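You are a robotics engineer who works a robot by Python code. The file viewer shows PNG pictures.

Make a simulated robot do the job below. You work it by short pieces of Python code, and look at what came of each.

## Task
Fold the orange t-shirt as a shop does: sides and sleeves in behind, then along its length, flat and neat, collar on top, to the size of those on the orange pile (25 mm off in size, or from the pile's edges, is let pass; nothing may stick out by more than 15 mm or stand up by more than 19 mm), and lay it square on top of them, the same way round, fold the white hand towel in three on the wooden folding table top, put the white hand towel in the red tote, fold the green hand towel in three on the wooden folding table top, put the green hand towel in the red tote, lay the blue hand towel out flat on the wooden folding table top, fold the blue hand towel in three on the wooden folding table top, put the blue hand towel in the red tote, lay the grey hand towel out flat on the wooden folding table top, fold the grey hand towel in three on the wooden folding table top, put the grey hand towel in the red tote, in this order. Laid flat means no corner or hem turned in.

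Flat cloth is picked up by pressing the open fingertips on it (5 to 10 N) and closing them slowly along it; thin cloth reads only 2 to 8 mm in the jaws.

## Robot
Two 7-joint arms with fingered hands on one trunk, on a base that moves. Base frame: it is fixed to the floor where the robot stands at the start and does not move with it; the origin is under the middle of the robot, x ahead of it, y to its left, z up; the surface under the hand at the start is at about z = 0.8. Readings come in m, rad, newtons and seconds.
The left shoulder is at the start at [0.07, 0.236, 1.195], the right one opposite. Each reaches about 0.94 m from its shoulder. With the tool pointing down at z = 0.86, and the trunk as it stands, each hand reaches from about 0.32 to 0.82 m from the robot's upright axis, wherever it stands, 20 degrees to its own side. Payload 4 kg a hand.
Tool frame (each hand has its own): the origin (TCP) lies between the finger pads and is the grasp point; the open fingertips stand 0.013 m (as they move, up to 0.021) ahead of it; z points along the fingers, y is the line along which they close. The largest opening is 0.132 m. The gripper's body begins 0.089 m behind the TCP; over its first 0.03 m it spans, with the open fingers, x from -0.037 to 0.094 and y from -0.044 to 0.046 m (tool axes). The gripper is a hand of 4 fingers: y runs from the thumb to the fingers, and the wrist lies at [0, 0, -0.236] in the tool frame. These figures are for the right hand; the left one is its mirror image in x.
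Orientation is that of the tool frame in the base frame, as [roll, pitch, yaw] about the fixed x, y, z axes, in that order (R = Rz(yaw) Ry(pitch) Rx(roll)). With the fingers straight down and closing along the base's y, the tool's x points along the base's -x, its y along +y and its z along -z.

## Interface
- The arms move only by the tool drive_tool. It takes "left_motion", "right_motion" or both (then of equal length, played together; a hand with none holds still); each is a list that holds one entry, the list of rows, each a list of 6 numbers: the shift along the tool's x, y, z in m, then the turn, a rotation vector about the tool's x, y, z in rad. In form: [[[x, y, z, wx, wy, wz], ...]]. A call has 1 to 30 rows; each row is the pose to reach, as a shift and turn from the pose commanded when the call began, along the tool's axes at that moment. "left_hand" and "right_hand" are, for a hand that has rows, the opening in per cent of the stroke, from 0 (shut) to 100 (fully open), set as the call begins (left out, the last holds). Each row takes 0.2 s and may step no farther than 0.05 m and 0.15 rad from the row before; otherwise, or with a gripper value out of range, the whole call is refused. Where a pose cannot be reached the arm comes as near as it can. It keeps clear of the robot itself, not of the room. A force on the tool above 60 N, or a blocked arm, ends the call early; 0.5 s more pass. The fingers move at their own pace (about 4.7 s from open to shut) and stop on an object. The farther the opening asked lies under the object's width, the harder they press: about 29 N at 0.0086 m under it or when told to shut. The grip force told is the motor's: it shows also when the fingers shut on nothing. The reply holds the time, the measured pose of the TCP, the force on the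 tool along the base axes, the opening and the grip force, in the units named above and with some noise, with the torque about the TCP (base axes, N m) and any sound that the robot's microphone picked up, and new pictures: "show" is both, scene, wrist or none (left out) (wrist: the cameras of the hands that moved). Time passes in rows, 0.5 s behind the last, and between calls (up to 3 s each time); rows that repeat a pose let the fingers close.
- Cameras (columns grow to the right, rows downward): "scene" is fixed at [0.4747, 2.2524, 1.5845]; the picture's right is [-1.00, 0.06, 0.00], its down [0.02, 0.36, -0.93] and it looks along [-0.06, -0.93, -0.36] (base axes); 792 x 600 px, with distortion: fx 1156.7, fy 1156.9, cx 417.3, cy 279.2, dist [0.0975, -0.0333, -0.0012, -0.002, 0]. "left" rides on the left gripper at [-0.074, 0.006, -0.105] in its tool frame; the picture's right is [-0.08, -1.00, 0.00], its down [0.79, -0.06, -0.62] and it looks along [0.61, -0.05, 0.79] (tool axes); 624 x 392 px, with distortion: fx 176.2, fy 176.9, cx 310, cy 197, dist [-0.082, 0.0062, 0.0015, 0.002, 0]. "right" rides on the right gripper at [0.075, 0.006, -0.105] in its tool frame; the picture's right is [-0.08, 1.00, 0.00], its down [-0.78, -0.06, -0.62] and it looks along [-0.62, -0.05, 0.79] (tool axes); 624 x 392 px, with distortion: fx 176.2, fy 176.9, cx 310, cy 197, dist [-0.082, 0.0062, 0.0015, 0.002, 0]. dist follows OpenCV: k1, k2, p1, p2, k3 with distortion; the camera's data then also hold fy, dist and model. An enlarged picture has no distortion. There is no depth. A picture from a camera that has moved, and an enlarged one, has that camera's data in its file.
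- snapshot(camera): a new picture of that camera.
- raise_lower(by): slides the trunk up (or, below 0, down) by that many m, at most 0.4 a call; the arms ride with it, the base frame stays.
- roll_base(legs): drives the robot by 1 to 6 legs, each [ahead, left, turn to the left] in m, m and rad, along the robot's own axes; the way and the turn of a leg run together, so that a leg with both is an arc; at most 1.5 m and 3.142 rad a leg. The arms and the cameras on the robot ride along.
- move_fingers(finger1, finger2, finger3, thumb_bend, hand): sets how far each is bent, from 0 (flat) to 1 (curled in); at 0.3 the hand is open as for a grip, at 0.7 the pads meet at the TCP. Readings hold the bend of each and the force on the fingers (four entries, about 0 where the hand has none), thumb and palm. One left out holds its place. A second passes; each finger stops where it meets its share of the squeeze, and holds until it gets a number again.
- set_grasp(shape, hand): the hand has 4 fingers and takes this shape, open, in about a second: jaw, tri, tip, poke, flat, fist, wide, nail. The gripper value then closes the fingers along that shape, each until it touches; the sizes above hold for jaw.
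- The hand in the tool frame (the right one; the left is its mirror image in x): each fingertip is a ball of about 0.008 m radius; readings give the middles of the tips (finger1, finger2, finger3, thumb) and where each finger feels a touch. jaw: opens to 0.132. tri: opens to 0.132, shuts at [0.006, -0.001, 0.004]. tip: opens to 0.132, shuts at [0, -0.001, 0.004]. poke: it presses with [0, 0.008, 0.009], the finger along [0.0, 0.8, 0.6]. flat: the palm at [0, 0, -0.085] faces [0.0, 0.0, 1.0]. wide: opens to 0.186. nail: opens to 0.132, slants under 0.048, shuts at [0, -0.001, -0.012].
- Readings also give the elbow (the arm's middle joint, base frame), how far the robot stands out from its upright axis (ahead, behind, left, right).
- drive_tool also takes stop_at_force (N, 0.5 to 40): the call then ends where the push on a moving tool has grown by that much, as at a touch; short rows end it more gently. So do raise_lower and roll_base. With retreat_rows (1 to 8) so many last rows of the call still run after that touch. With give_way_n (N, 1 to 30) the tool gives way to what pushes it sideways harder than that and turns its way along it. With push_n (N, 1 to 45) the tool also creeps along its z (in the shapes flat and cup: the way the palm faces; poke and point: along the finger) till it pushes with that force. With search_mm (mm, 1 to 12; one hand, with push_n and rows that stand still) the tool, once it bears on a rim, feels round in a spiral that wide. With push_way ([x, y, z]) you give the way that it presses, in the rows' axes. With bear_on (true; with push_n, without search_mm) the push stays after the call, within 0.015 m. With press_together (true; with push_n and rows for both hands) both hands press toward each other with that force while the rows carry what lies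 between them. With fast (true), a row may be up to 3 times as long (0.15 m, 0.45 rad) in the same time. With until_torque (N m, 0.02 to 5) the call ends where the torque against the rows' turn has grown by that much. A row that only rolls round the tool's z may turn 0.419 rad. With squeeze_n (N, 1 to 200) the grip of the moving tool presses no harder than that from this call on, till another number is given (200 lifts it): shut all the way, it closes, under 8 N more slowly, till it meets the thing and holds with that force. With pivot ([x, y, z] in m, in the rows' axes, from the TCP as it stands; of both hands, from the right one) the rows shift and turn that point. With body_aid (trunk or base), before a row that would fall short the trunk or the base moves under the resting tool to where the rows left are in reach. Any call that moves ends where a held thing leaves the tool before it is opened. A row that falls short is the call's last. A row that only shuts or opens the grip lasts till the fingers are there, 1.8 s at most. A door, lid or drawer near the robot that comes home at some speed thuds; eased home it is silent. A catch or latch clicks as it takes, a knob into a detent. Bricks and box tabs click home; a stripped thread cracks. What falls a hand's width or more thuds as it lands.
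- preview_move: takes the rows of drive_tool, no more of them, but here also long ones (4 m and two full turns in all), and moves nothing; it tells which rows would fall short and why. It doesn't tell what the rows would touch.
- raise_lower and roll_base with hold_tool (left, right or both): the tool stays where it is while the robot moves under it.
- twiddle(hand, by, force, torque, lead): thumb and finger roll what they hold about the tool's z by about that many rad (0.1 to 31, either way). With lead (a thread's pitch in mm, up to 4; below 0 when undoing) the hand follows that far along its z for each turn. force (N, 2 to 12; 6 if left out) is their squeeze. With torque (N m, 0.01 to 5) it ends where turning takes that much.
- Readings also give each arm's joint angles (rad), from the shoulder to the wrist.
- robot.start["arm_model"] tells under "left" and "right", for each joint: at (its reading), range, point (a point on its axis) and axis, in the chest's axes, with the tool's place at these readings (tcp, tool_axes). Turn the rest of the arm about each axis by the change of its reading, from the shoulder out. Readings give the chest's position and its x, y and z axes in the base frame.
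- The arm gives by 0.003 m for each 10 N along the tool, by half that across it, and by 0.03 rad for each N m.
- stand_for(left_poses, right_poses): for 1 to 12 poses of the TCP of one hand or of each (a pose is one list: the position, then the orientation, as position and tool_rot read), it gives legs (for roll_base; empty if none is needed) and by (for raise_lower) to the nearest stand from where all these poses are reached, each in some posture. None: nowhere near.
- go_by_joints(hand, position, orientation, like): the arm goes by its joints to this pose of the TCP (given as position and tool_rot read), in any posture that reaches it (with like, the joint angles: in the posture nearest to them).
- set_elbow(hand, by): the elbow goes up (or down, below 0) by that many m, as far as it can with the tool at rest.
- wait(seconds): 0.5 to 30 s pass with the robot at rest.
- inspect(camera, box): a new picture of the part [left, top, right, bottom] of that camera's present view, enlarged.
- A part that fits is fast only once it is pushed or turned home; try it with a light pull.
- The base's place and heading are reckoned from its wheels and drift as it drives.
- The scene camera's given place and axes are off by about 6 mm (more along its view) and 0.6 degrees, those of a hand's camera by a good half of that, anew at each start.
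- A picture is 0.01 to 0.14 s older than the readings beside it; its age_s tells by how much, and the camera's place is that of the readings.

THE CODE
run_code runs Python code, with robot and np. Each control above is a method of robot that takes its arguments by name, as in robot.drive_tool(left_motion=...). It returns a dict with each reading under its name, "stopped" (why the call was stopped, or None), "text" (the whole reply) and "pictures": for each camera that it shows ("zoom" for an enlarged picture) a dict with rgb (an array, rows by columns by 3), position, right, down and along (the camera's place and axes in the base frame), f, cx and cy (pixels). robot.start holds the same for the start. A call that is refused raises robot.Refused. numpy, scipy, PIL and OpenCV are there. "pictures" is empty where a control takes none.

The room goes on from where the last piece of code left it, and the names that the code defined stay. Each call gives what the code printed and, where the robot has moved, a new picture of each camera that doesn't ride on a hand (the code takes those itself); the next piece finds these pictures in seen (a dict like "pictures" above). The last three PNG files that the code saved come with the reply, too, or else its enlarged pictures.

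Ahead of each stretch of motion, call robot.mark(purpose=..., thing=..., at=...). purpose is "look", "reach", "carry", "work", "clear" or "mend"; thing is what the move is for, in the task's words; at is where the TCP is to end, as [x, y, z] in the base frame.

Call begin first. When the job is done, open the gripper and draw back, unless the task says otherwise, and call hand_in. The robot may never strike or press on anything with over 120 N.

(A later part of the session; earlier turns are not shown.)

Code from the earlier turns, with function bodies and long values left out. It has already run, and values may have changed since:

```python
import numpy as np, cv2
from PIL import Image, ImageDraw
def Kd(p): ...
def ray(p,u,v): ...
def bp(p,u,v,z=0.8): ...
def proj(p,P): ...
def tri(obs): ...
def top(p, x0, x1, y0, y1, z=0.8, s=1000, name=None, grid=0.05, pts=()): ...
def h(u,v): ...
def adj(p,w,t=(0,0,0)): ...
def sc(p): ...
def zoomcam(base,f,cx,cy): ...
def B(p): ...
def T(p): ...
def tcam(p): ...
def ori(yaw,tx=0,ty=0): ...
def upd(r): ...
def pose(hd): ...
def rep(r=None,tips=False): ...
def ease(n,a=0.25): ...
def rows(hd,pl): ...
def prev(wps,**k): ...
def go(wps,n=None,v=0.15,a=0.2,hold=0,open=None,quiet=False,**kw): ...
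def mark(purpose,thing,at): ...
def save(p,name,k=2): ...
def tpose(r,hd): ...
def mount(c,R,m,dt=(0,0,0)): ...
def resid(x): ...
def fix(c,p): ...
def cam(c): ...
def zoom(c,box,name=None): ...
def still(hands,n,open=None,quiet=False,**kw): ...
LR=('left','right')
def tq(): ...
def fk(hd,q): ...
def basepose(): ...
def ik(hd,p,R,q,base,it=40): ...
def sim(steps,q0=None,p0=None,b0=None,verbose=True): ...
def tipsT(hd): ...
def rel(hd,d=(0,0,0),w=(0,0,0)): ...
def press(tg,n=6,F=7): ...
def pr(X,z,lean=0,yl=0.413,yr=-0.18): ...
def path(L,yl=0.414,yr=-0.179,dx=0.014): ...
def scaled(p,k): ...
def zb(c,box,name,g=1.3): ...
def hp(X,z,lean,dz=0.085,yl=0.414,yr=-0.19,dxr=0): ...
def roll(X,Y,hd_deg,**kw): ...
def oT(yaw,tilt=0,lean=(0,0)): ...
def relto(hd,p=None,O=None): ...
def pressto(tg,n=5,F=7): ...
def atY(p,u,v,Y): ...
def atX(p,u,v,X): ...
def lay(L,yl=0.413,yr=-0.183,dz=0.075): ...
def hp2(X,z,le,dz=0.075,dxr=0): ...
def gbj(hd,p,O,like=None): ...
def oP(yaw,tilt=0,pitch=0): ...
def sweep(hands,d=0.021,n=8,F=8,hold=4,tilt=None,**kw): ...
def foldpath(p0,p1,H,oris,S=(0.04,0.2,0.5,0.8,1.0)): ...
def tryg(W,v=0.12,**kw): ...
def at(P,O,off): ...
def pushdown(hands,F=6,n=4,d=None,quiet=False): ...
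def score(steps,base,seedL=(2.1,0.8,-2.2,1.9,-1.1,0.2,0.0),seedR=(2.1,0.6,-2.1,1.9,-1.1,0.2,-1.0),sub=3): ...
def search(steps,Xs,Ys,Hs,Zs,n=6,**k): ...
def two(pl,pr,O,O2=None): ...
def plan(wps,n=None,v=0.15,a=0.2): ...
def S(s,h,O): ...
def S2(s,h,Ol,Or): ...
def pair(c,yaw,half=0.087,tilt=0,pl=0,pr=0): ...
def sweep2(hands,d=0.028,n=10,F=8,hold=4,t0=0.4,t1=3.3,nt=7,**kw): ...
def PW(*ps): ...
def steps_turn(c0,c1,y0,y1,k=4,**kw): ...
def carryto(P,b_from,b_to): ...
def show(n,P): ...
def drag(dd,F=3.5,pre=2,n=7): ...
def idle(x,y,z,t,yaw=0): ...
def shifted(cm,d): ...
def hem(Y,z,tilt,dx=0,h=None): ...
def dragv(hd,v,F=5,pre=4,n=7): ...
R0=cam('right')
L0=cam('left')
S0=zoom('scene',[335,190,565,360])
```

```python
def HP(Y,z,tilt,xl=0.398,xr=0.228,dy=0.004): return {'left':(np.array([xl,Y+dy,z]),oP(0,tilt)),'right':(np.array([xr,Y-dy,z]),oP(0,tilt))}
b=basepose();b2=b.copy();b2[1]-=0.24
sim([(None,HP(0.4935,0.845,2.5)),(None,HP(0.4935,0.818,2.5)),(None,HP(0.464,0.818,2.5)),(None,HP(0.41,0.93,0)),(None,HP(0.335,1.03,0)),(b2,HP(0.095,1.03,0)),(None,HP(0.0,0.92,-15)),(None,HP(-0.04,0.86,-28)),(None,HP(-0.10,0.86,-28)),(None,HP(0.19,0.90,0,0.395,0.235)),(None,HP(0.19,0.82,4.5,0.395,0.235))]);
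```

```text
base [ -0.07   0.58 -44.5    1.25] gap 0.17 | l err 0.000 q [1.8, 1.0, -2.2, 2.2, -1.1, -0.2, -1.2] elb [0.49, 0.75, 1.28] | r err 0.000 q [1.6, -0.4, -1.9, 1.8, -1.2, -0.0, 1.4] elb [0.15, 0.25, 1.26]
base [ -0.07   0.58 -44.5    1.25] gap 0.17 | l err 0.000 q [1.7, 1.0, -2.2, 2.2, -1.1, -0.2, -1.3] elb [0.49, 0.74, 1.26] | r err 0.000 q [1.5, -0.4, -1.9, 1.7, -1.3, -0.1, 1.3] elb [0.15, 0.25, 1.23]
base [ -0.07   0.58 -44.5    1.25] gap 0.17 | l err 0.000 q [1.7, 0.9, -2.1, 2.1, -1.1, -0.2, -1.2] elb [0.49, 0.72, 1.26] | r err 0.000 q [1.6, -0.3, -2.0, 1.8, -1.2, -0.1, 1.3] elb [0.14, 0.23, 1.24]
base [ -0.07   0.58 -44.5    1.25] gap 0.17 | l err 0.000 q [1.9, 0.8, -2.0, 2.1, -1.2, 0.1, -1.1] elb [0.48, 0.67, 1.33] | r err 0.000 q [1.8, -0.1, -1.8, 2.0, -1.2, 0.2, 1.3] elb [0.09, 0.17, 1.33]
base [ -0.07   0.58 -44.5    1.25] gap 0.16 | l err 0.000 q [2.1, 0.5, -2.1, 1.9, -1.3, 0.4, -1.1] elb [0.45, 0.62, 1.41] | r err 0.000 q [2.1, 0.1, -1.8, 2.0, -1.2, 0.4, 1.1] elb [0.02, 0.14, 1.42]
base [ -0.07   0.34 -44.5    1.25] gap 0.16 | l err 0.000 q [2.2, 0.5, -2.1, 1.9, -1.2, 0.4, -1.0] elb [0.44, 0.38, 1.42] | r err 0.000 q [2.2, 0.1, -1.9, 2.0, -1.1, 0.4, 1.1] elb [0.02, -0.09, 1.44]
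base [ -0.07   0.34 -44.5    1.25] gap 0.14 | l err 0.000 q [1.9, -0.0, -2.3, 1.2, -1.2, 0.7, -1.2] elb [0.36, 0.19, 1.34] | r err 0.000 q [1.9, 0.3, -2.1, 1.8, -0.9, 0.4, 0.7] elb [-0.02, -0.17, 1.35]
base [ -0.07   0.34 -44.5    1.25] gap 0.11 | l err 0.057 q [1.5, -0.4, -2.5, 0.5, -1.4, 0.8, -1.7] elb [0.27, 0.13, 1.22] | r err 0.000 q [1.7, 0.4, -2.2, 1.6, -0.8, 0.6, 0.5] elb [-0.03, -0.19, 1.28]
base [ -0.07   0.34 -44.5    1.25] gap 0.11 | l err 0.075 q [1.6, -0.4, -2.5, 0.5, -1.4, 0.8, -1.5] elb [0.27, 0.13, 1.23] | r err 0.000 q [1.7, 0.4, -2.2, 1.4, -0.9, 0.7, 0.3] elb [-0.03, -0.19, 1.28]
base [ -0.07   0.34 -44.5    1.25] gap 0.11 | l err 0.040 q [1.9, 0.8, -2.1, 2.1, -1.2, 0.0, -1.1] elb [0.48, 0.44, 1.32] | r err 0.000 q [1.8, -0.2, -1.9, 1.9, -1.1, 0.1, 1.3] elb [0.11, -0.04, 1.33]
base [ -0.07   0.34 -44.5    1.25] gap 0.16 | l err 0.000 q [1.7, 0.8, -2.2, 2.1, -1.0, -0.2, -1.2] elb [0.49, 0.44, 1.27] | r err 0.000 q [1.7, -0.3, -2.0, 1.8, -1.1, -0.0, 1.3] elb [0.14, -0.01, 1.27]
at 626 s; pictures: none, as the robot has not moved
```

```python
b2=b.copy();b2[1]-=0.30
sim([(None,HP(0.464,0.818,2.5)),(None,HP(0.36,1.01,0)),(b2,HP(0.06,1.01,0)),(None,HP(0.0,0.93,-10)),(None,HP(-0.04,0.85,-20)),(None,HP(-0.10,0.85,-20)),(None,HP(0.19,0.90,0,0.395,0.235)),(None,HP(0.19,0.82,4.5,0.395,0.235))]);
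mark('reach','orange t-shirt, hem',(0.313,0.4935,0.85))
tryg(PW(HP(0.4935,0.885,2.5),HP(0.4935,0.85,2.5)),v=0.12,open=45,hold=1);print(tipsT('left')[[1,3]].round(3),tipsT('right')[[1,3]].round(3))
L0=cam('left');R0=cam('right')
l=zb('left',[195,60,425,250],'l.png',1.5);r_=zb('right',[195,55,425,245],'r.png',1.5)
top(L0,0.33,0.47,0.42,0.56,0.804,4000,'a.png',0.01);top(R0,0.16,0.30,0.42,0.56,0.804,4000,'b.png',0.01)
Image.fromarray(np.hstack([np.array(Image.open('a.png')),np.array(Image.open('b.png'))])).save('a.png')
```

```text
base [ -0.07   0.58 -44.5    1.25] gap 0.17 | l err 0.000 q [1.7, 0.9, -2.2, 2.1, -1.0, -0.2, -1.2] elb [0.49, 0.71, 1.27] | r err 0.000 q [1.7, -0.3, -2.0, 1.8, -1.1, -0.0, 1.3] elb [0.14, 0.24, 1.26]
base [ -0.07   0.58 -44.5    1.25] gap 0.16 | l err 0.000 q [2.1, 0.6, -2.0, 2.0, -1.3, 0.3, -1.1] elb [0.46, 0.64, 1.39] | r err 0.000 q [2.1, 0.1, -1.8, 2.0, -1.2, 0.4, 1.2] elb [0.04, 0.15, 1.4]
base [ -0.07   0.28 -44.5    1.25] gap 0.16 | l err 0.000 q [2.2, 0.6, -2.1, 2.0, -1.2, 0.4, -1.0] elb [0.45, 0.34, 1.4] | r err 0.000 q [2.1, 0.0, -1.8, 2.0, -1.1, 0.4, 1.2] elb [0.04, -0.14, 1.42]
base [ -0.07   0.28 -44.5    1.25] gap 0.15 | l err 0.000 q [2.0, 0.2, -2.2, 1.6, -1.2, 0.5, -1.1] elb [0.42, 0.21, 1.36] | r err 0.000 q [1.9, 0.2, -2.0, 1.9, -0.9, 0.3, 0.9] elb [0.01, -0.21, 1.36]
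base [ -0.07   0.28 -44.5    1.25] gap 0.13 | l err 0.000 q [1.7, -0.1, -2.4, 1.1, -1.2, 0.7, -1.3] elb [0.35, 0.12, 1.28] | r err 0.000 q [1.7, 0.3, -2.2, 1.8, -0.8, 0.4, 0.7] elb [-0.01, -0.24, 1.29]
base [ -0.07   0.28 -44.5    1.25] gap 0.12 | l err 0.012 q [1.6, -0.3, -2.5, 0.7, -1.3, 0.9, -1.5] elb [0.29, 0.08, 1.24] | r err 0.000 q [1.7, 0.4, -2.2, 1.6, -0.9, 0.4, 0.5] elb [-0.02, -0.25, 1.29]
base [ -0.07   0.28 -44.5    1.25] gap 0.14 | l err 0.000 q [2.0, 0.9, -2.2, 2.3, -1.2, -0.0, -1.1] elb [0.48, 0.44, 1.32] | r err 0.000 q [1.8, -0.3, -1.9, 1.9, -1.1, 0.1, 1.4] elb [0.13, -0.06, 1.32]
base [ -0.07   0.28 -44.5    1.25] gap 0.16 | l err 0.000 q [1.8, 1.0, -2.2, 2.2, -1.0, -0.2, -1.3] elb [0.49, 0.45, 1.27] | r err 0.000 q [1.5, -0.4, -1.9, 1.7, -1.4, -0.1, 1.3] elb [0.14, -0.04, 1.21]
t 627.5 stopped None base [-0.1202, 0.5676, -0.685] chest z 1.2466
  left [0.3975 0.4984 0.8501] z [ 0.   -0.05 -1.  ] y [ 0.01  1.   -0.05] F [-0.2  0.   1.1] w 0.0585 g 0.1 ff [0.0, 0.0, 0.1, 0.1, 0.0, 0.0] q [ 1.78  1.02 -2.15  2.27 -1.15 -0.18 -1.2 ] elb [0.49 0.75 1.27]
  right [0.2277 0.4898 0.8503] z [ 0.   -0.05 -1.  ] y [-0.01  1.   -0.05] F [ 0.3  0.3 -0.1] w 0.0592 g 0.1 ff [0.0, 0.0, 0.0, 0.0, 0.1, 0.0] q [ 1.74 -0.4  -1.94  1.83 -1.16  0.04  1.44] elb [0.15 0.26 1.29]
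[[0.398 0.536 0.844]
 [0.397 0.46  0.847]] [[0.227 0.527 0.844]
 [0.228 0.451 0.849]]
at 627 s; pictures: scene, r.png, b.png, a.png
```

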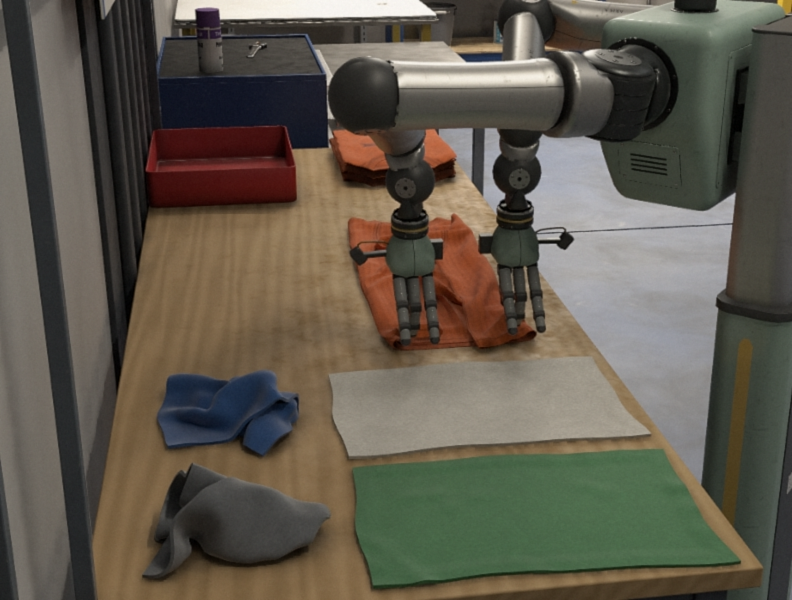

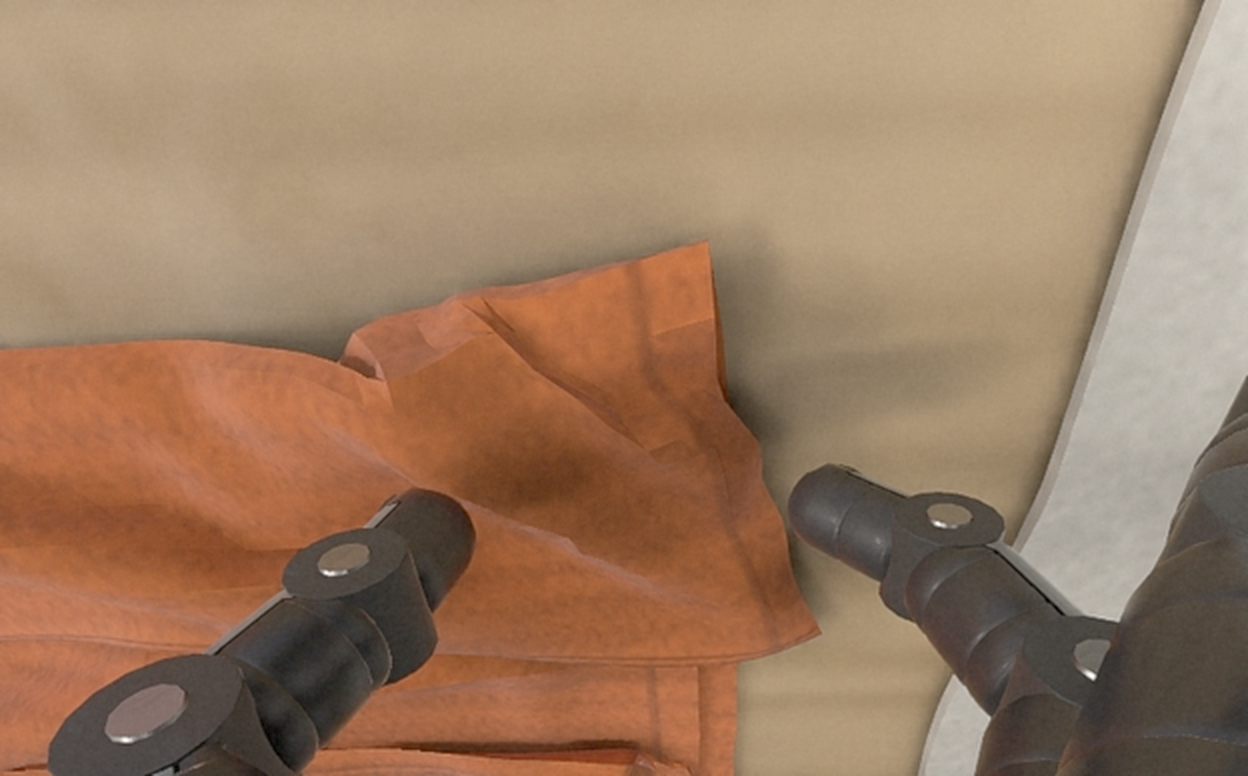

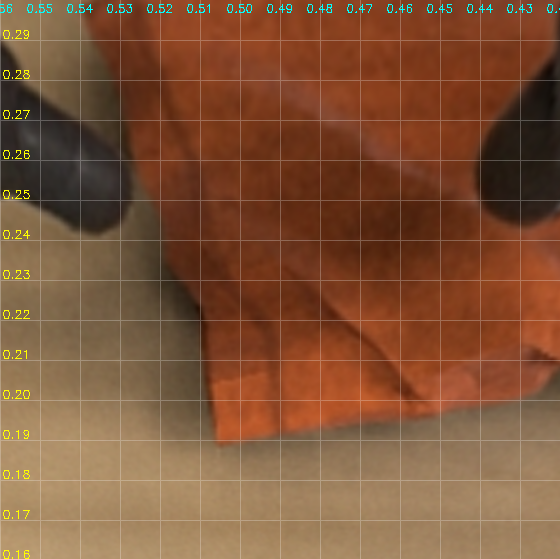

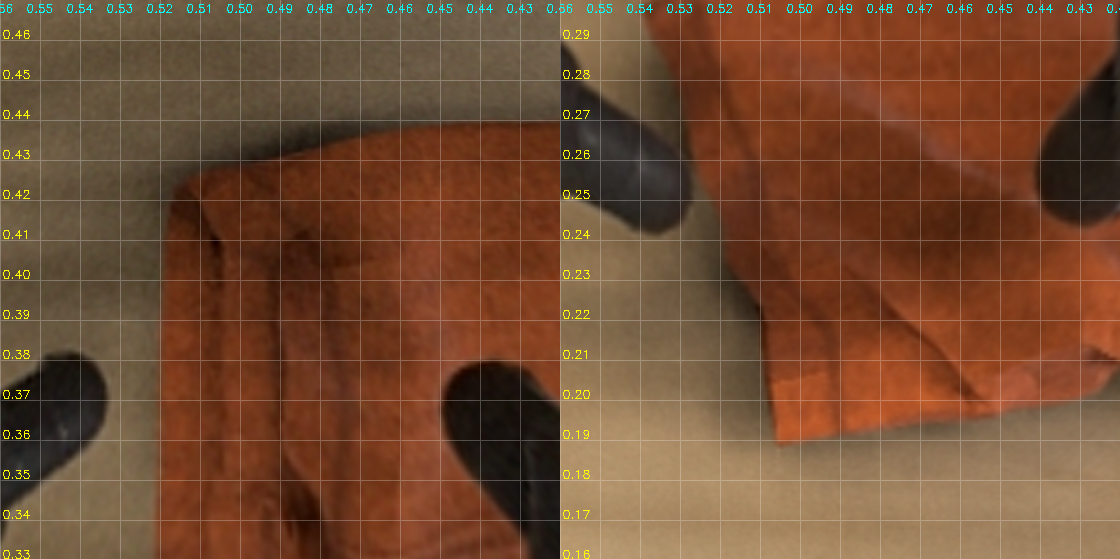

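```python
tg={'left':(np.array([0.394,0.4945,0.822]),oP(0,2.8)),'right':(np.array([0.232,0.4895,0.821]),oP(0,2.8))}
go({h:[tg[h]] for h in LR},v=0.08,quiet=True)
pressto({h:(None,tg[h][1]) for h in LR},5,7)
```

```text
t 630.1 stopped None base [-0.1202, 0.5677, -0.685] chest z 1.2462
  left [0.3944 0.4945 0.8181] z [-0.   -0.05 -1.  ] y [-0.01  1.   -0.05] F [-0.6  0.2  4.4] w 0.059 g 0.0 ff [0.0, 2.8, 0.0, 0.0, 0.0, 0.0] q [ 1.7   0.99 -2.17  2.22 -1.08 -0.25 -1.23] elb [0.49 0.74 1.26]
  right [0.2319 0.4886 0.8144] z [-0.   -0.05 -1.  ] y [ 0.    1.   -0.05] F [0.1 0.5 4.5] w 0.0596 g 0.1 ff [0.0, 0.1, 0.0, 0.1, 0.0, 0.1] q [ 1.62 -0.42 -1.99  1.75 -1.18 -0.04  1.38] elb [0.16 0.26 1.25]
   left tool torque [-0.08 -0.01 -0.04] tool F [ 0.6 -0.1 -4.4]
   right tool torque [0.24 0.04 0.01] tool F [-0.1  0.3 -4.5]
at 630 s; pictures: scene
```

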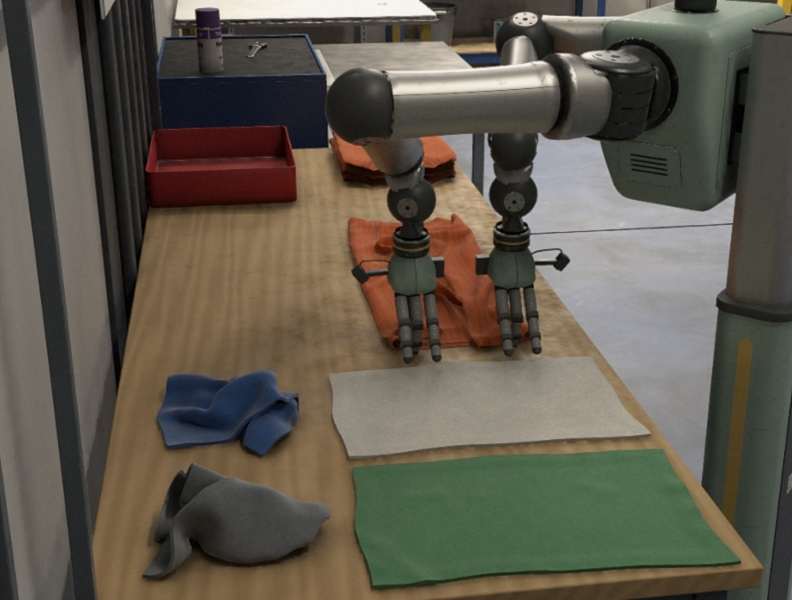

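```python
mark('work','orange t-shirt, hem',(0.313,0.463,0.817))
pressto({'left':(None,oP(0,2.6)),'right':(None,oP(0,4.0))},3,7)
```

```text
t 631.0 stopped None base [-0.1202, 0.5676, -0.685] chest z 1.2463
  left [0.3944 0.4942 0.8176] z [-0.   -0.04 -1.  ] y [ 0.    1.   -0.04] F [-0.2  0.3  6.6] w 0.0594 g 0.0 ff [0.0, 4.7, 0.1, 0.1, 0.0, 0.1] q [ 1.7   0.98 -2.17  2.21 -1.09 -0.24 -1.22] elb [0.49 0.74 1.26]
  right [0.2319 0.4889 0.8145] z [ 0.   -0.07 -1.  ] y [-0.    1.   -0.07] F [0.  0.4 8.4] w 0.0587 g 0.1 ff [0.0, 5.1, 0.0, 0.0, 0.1, 0.1] q [ 1.63 -0.43 -1.99  1.74 -1.2  -0.04  1.39] elb [0.16 0.27 1.25]
   left tool torque [-0.16 -0.04 -0.05] tool F [ 0.2  0.1 -6.6]
   right tool torque [0.05 0.06 0.03] tool F [-0.1 -0.2 -8.4]
at 631 s; pictures: scene
```

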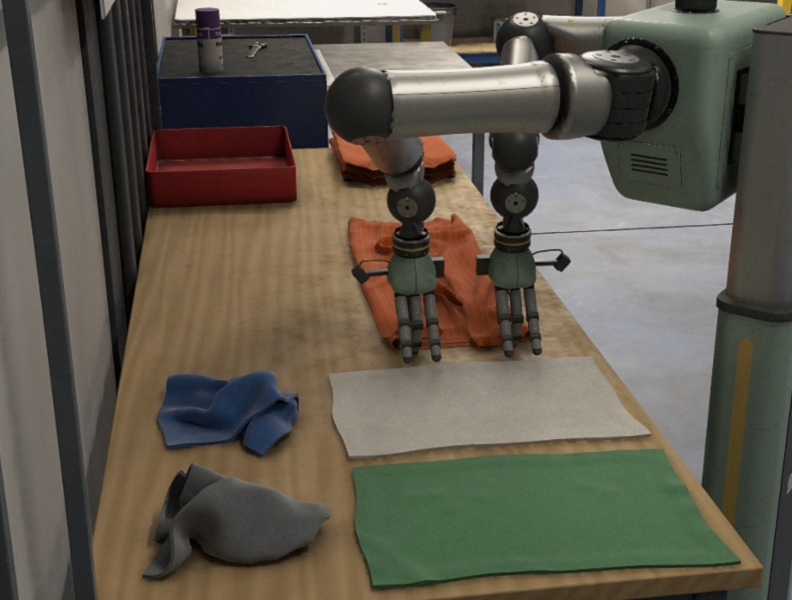

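```python
sweep2(LR,d=0.028,n=10,F=8,hold=4,t0={'left':-0.7,'right':0.0},t1={'left':2.0,'right':2.8},nt=8)
l=zb('left',[215,110,405,250],'l.png',1.5);r_=zb('right',[215,105,405,245],'r.png',1.5);s=zb('scene',[375,275,565,375],'s.png',1.5)
```

```text
t 634.4 stopped None base [-0.1202, 0.5676, -0.685] chest z 1.2485
  left [0.3944 0.465  0.818 ] z [ 0.   -0.08 -1.  ] y [ 0.    1.   -0.08] F [-0.1  0.5  9. ] w 0.0044 g 0.1 ff [0.0, 2.0, 0.1, 0.0, 0.0, 0.0] q [ 1.68  0.93 -2.14  2.17 -1.05 -0.25 -1.22] elb [0.5  0.72 1.26]
    tips [[-0.023, 0.1026, -0.0131], [-0.0002, 0.0184, 0.0062], [0.0223, 0.0993, -0.0096], [-0.0002, -0.0054, 0.0036]] [0.01, 0.64, 0.03, 0.7]
  right [0.2324 0.4611 0.8153] z [ 0.   -0.12 -0.99] y [-0.    0.99 -0.12] F [0.7 0.2 7.5] w 0.0099 g 0.1 ff [0.0, 0.0, 0.1, 0.0, 0.1, 0.0] q [ 1.58 -0.39 -1.97  1.74 -1.29 -0.09  1.35] elb [0.15 0.25 1.24]
    tips [[0.0231, 0.0989, -0.0094], [-0.0007, 0.015, 0.0055], [-0.0231, 0.0993, -0.0084], [-0.0004, -0.0138, 0.0037]] [0.03, 0.65, 0.03, 0.67]
at 636 s; pictures: scene, l.png, r.png, s.png
```

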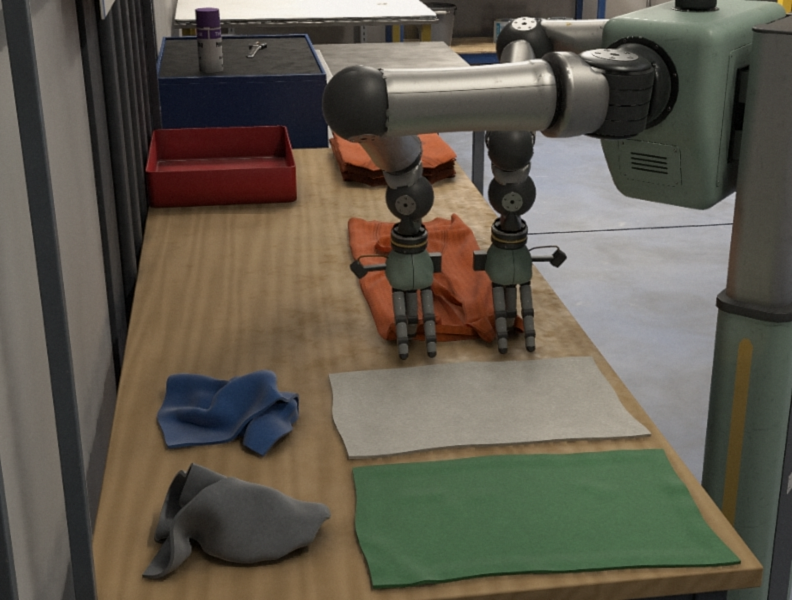

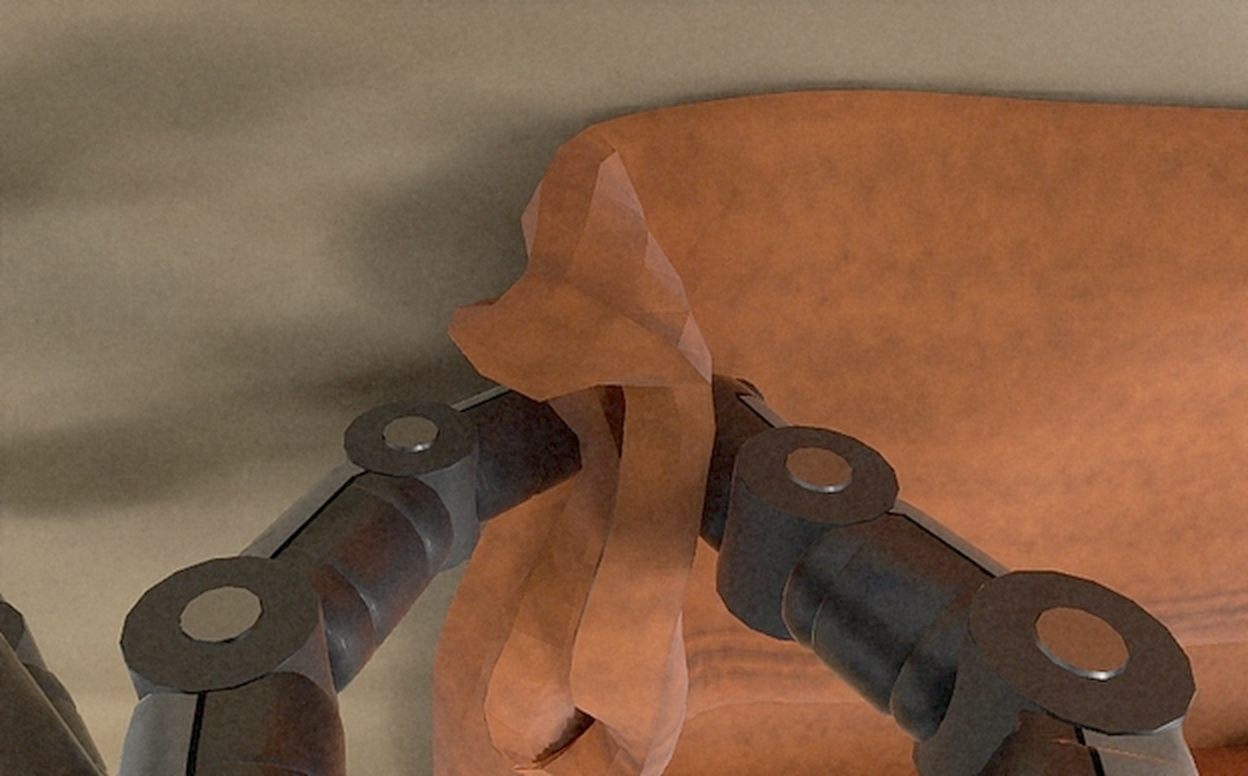

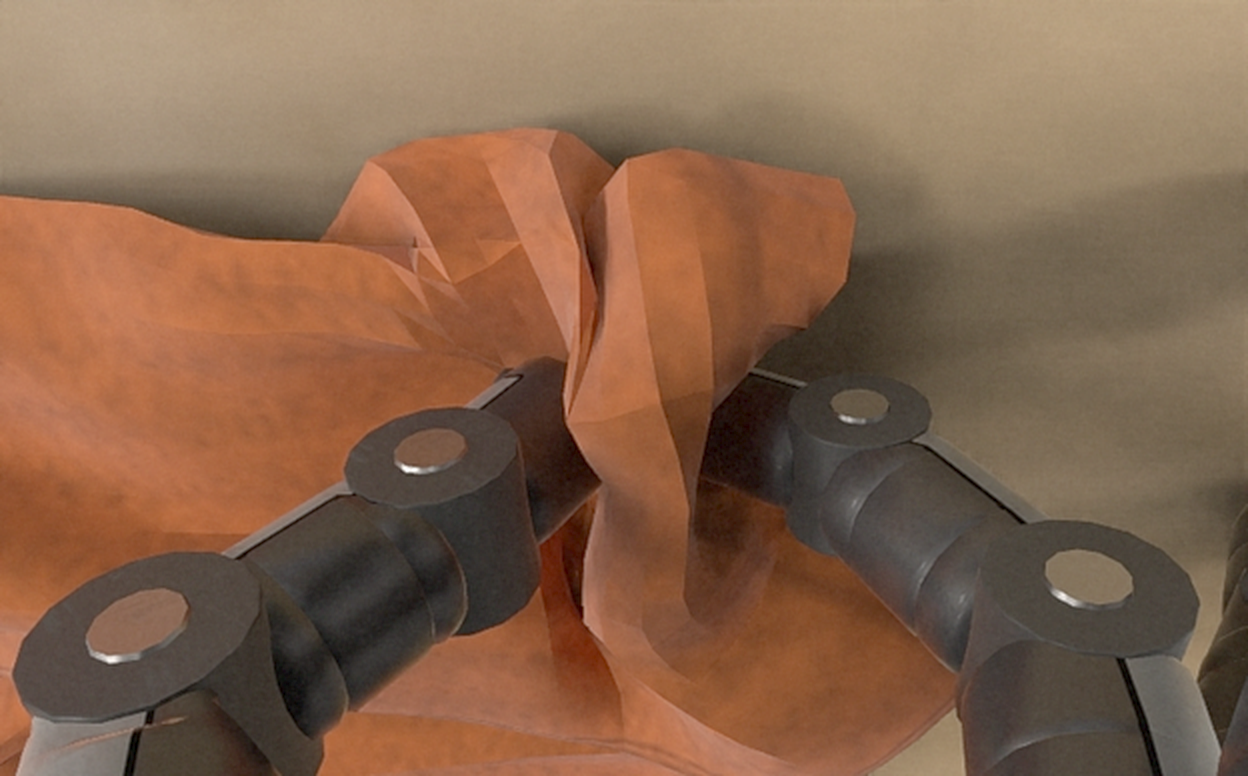

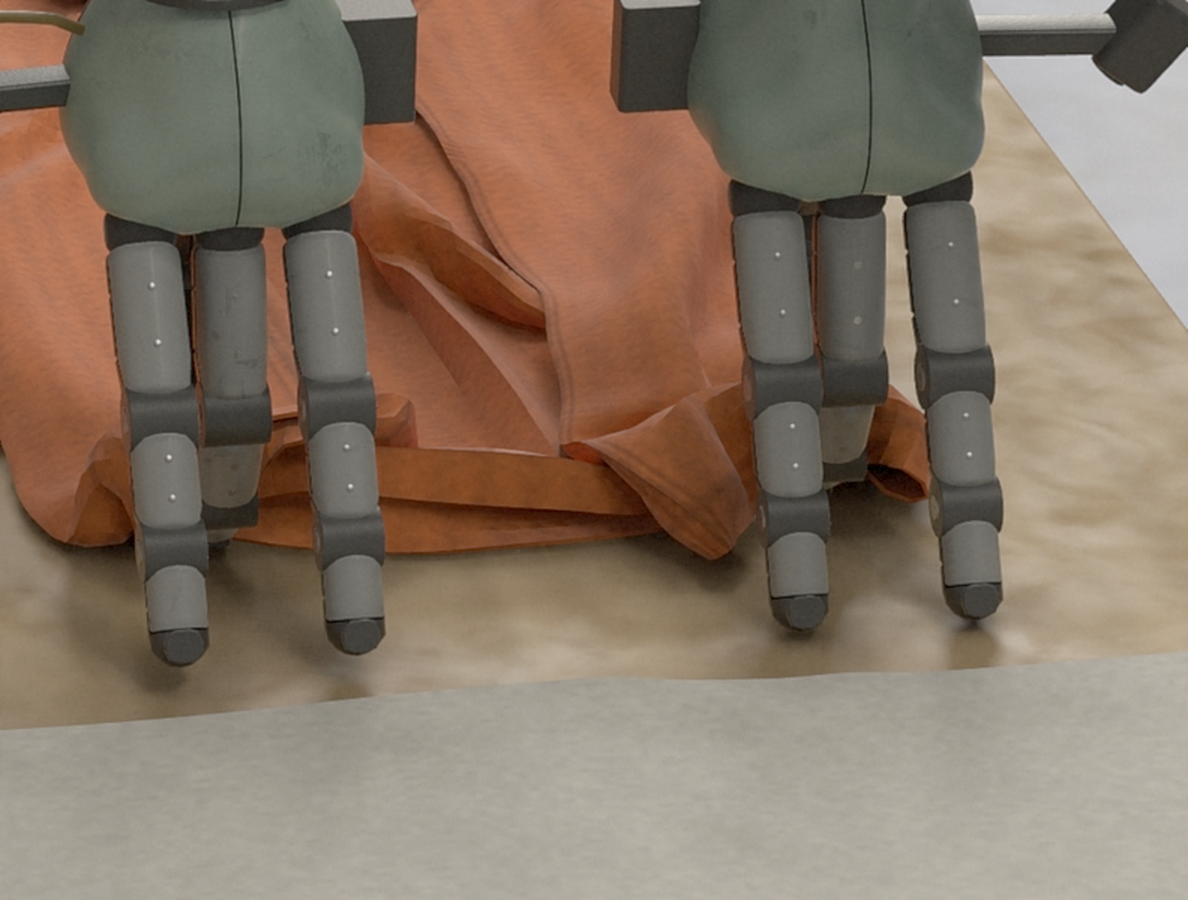

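```python
def H2(Y,z,tilt,dx=0): return {'left':(np.array([0.3944+dx,Y+0.002,z]),oP(0,tilt)),'right':(np.array([0.2322+dx,Y-0.002,z]),oP(0,tilt+1.5))}
r=robot.wait(seconds=0.5);upd(r);rep(tips=True)
mark('work','orange t-shirt, length fold',(0.313,0.36,1.01))
tryg(PW(H2(0.458,0.84,2),H2(0.425,0.91,0)),v=0.10)
l=zb('left',None,'l.png',1.5);r_=zb('right',None,'r.png',1.5);s=zb('scene',[355,200,575,370],'s.png',1.5)
```

```text
t 636.1 stopped None base [-0.1202, 0.5676, -0.685] chest z 1.2484
  left [0.3944 0.4656 0.8172] z [ 0.   -0.08 -1.  ] y [ 0.    1.   -0.08] F [-0.3  0.2  6.7] w 0.0015 g 29.2 ff [0.0, 0.1, 1.1, 0.0, 0.1, 0.0] q [ 1.67  0.93 -2.14  2.17 -1.05 -0.25 -1.22] elb [0.5  0.72 1.25]
    tips [[-0.0232, 0.0859, 0.0], [-0.0001, 0.0126, 0.0046], [0.0234, 0.0825, 0.0007], [-0.0007, -0.005, 0.0028]] [0.18, 0.67, 0.21, 0.7]
  right [0.2324 0.4608 0.8149] z [ 0.   -0.12 -0.99] y [-0.    0.99 -0.12] F [ 0.4 -0.5  6.4] w 0.0064 g 28.9 ff [1.2, 0.1, 1.2, 0.1, 0.0, 0.0] q [ 1.58 -0.38 -1.97  1.74 -1.28 -0.09  1.35] elb [0.15 0.25 1.24]
    tips [[0.0237, 0.0864, -0.0002], [0.0003, 0.0091, 0.0042], [-0.0234, 0.0861, -0.0004], [0.0002, -0.0111, 0.0027]] [0.18, 0.7, 0.18, 0.68]
t 638.0 stopped None base [-0.1202, 0.5676, -0.685] chest z 1.2476
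  left [0.3945 0.4275 0.9079] z [ 0. -0. -1.] y [-0.01  1.   -0.  ] F [0.  0.1 1.2] w 0.0013 g 29.0 ff [0.0, 0.0, 0.0, 0.0, 0.1, 0.0] q [ 1.85  0.8  -2.01  2.16 -1.26  0.03 -1.04] elb [0.49 0.68 1.31]
  right [0.2325 0.4231 0.9077] z [-0.   -0.03 -1.  ] y [ 0.    1.   -0.03] F [-0.1  0.2 -0.2] w 0.0064 g 29.0 ff [0.1, 0.0, 0.0, 0.0, 0.1, 0.0] q [ 1.84 -0.18 -1.86  1.95 -1.19  0.12  1.35] elb [0.12 0.2  1.33]
at 638 s; pictures: scene, l.png, r.png, s.png
```

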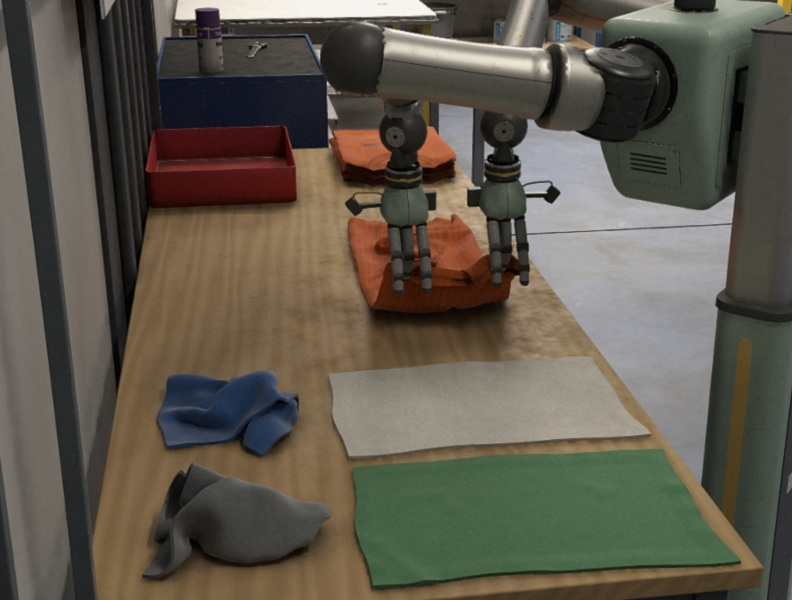

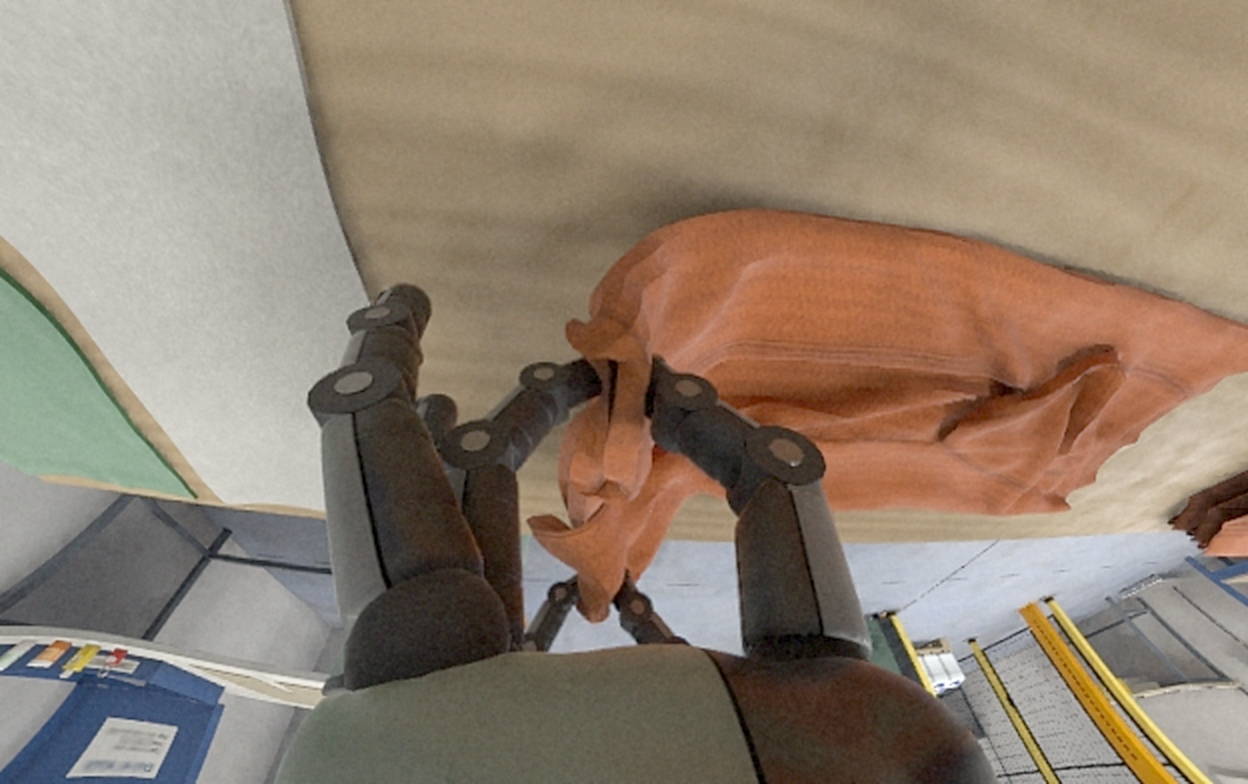

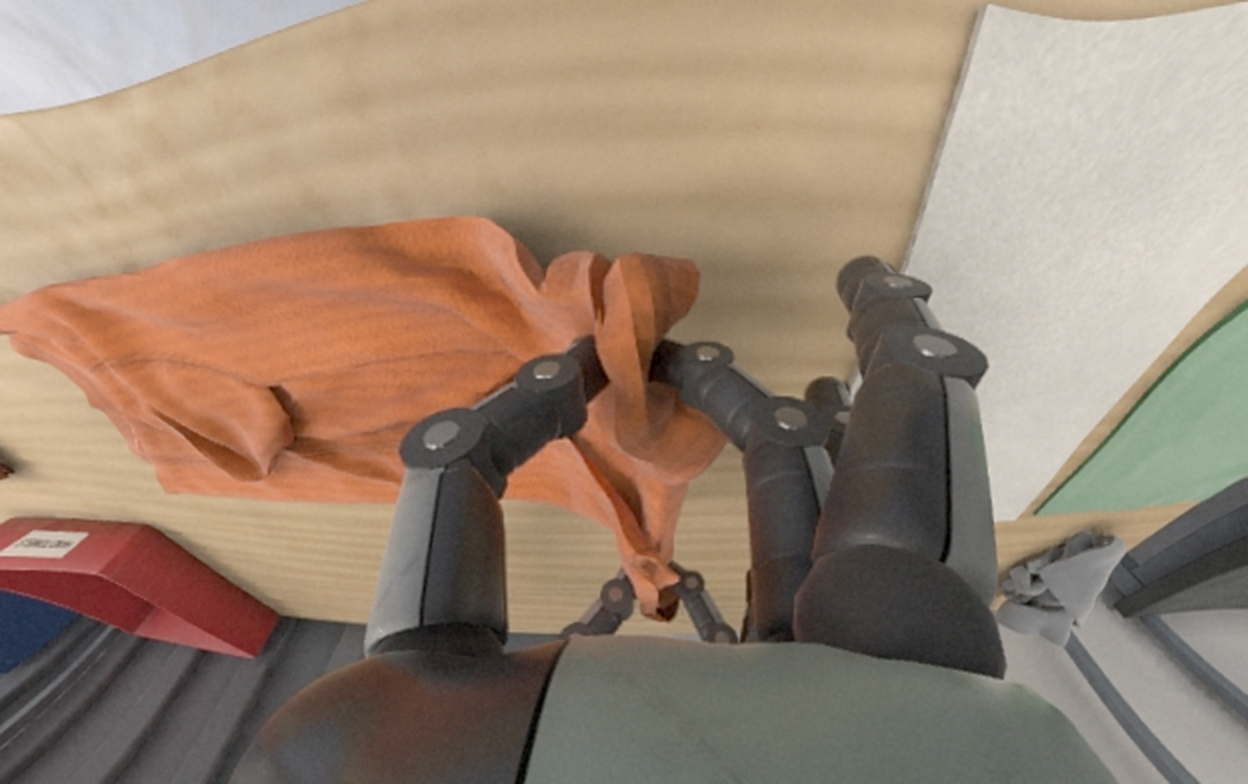

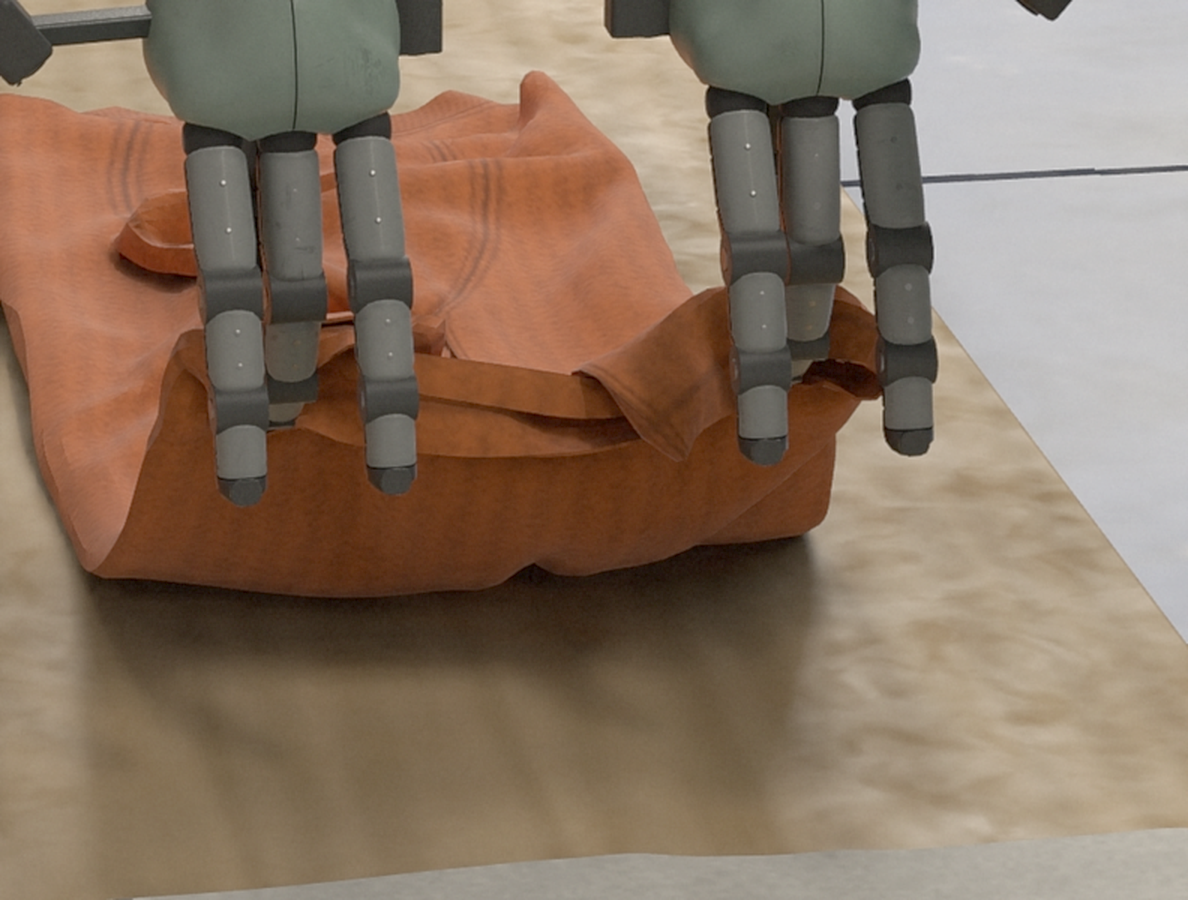

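```python
tryg(PW(H2(0.39,0.97,0),H2(0.352,1.012,0,-0.002)),v=0.15)
s=zb('scene',[335,150,565,330],'s.png',1.5)
l=zb('left',[280,100,624,330],'l.png',1.5);r_=zb('right',[0,90,344,320],'r.png',1.5)
```

```text
t 639.8 stopped None base [-0.1202, 0.5676, -0.685] chest z 1.2483
  left [0.3932 0.3533 1.0125] z [-0.    0.01 -1.  ] y [0.   1.   0.01] F [-0.1  0.3  1. ] w 0.0013 g 28.8 ff [0.0, 0.0, 0.0, 0.1, 0.0, 0.1] q [ 2.11  0.58 -2.02  1.99 -1.27  0.35 -1.02] elb [0.46 0.63 1.39]
  right [0.2305 0.3491 1.0113] z [-0.   -0.03 -1.  ] y [ 0.    1.   -0.03] F [ 0.4 -0.1 -0.5] w 0.0064 g 28.5 ff [0.0, 0.0, 0.1, 0.1, 0.0, 0.0] q [ 2.08  0.05 -1.78  2.03 -1.2   0.36  1.22] elb [0.05 0.15 1.41]
at 640 s; pictures: scene, s.png, l.png, r.png
```

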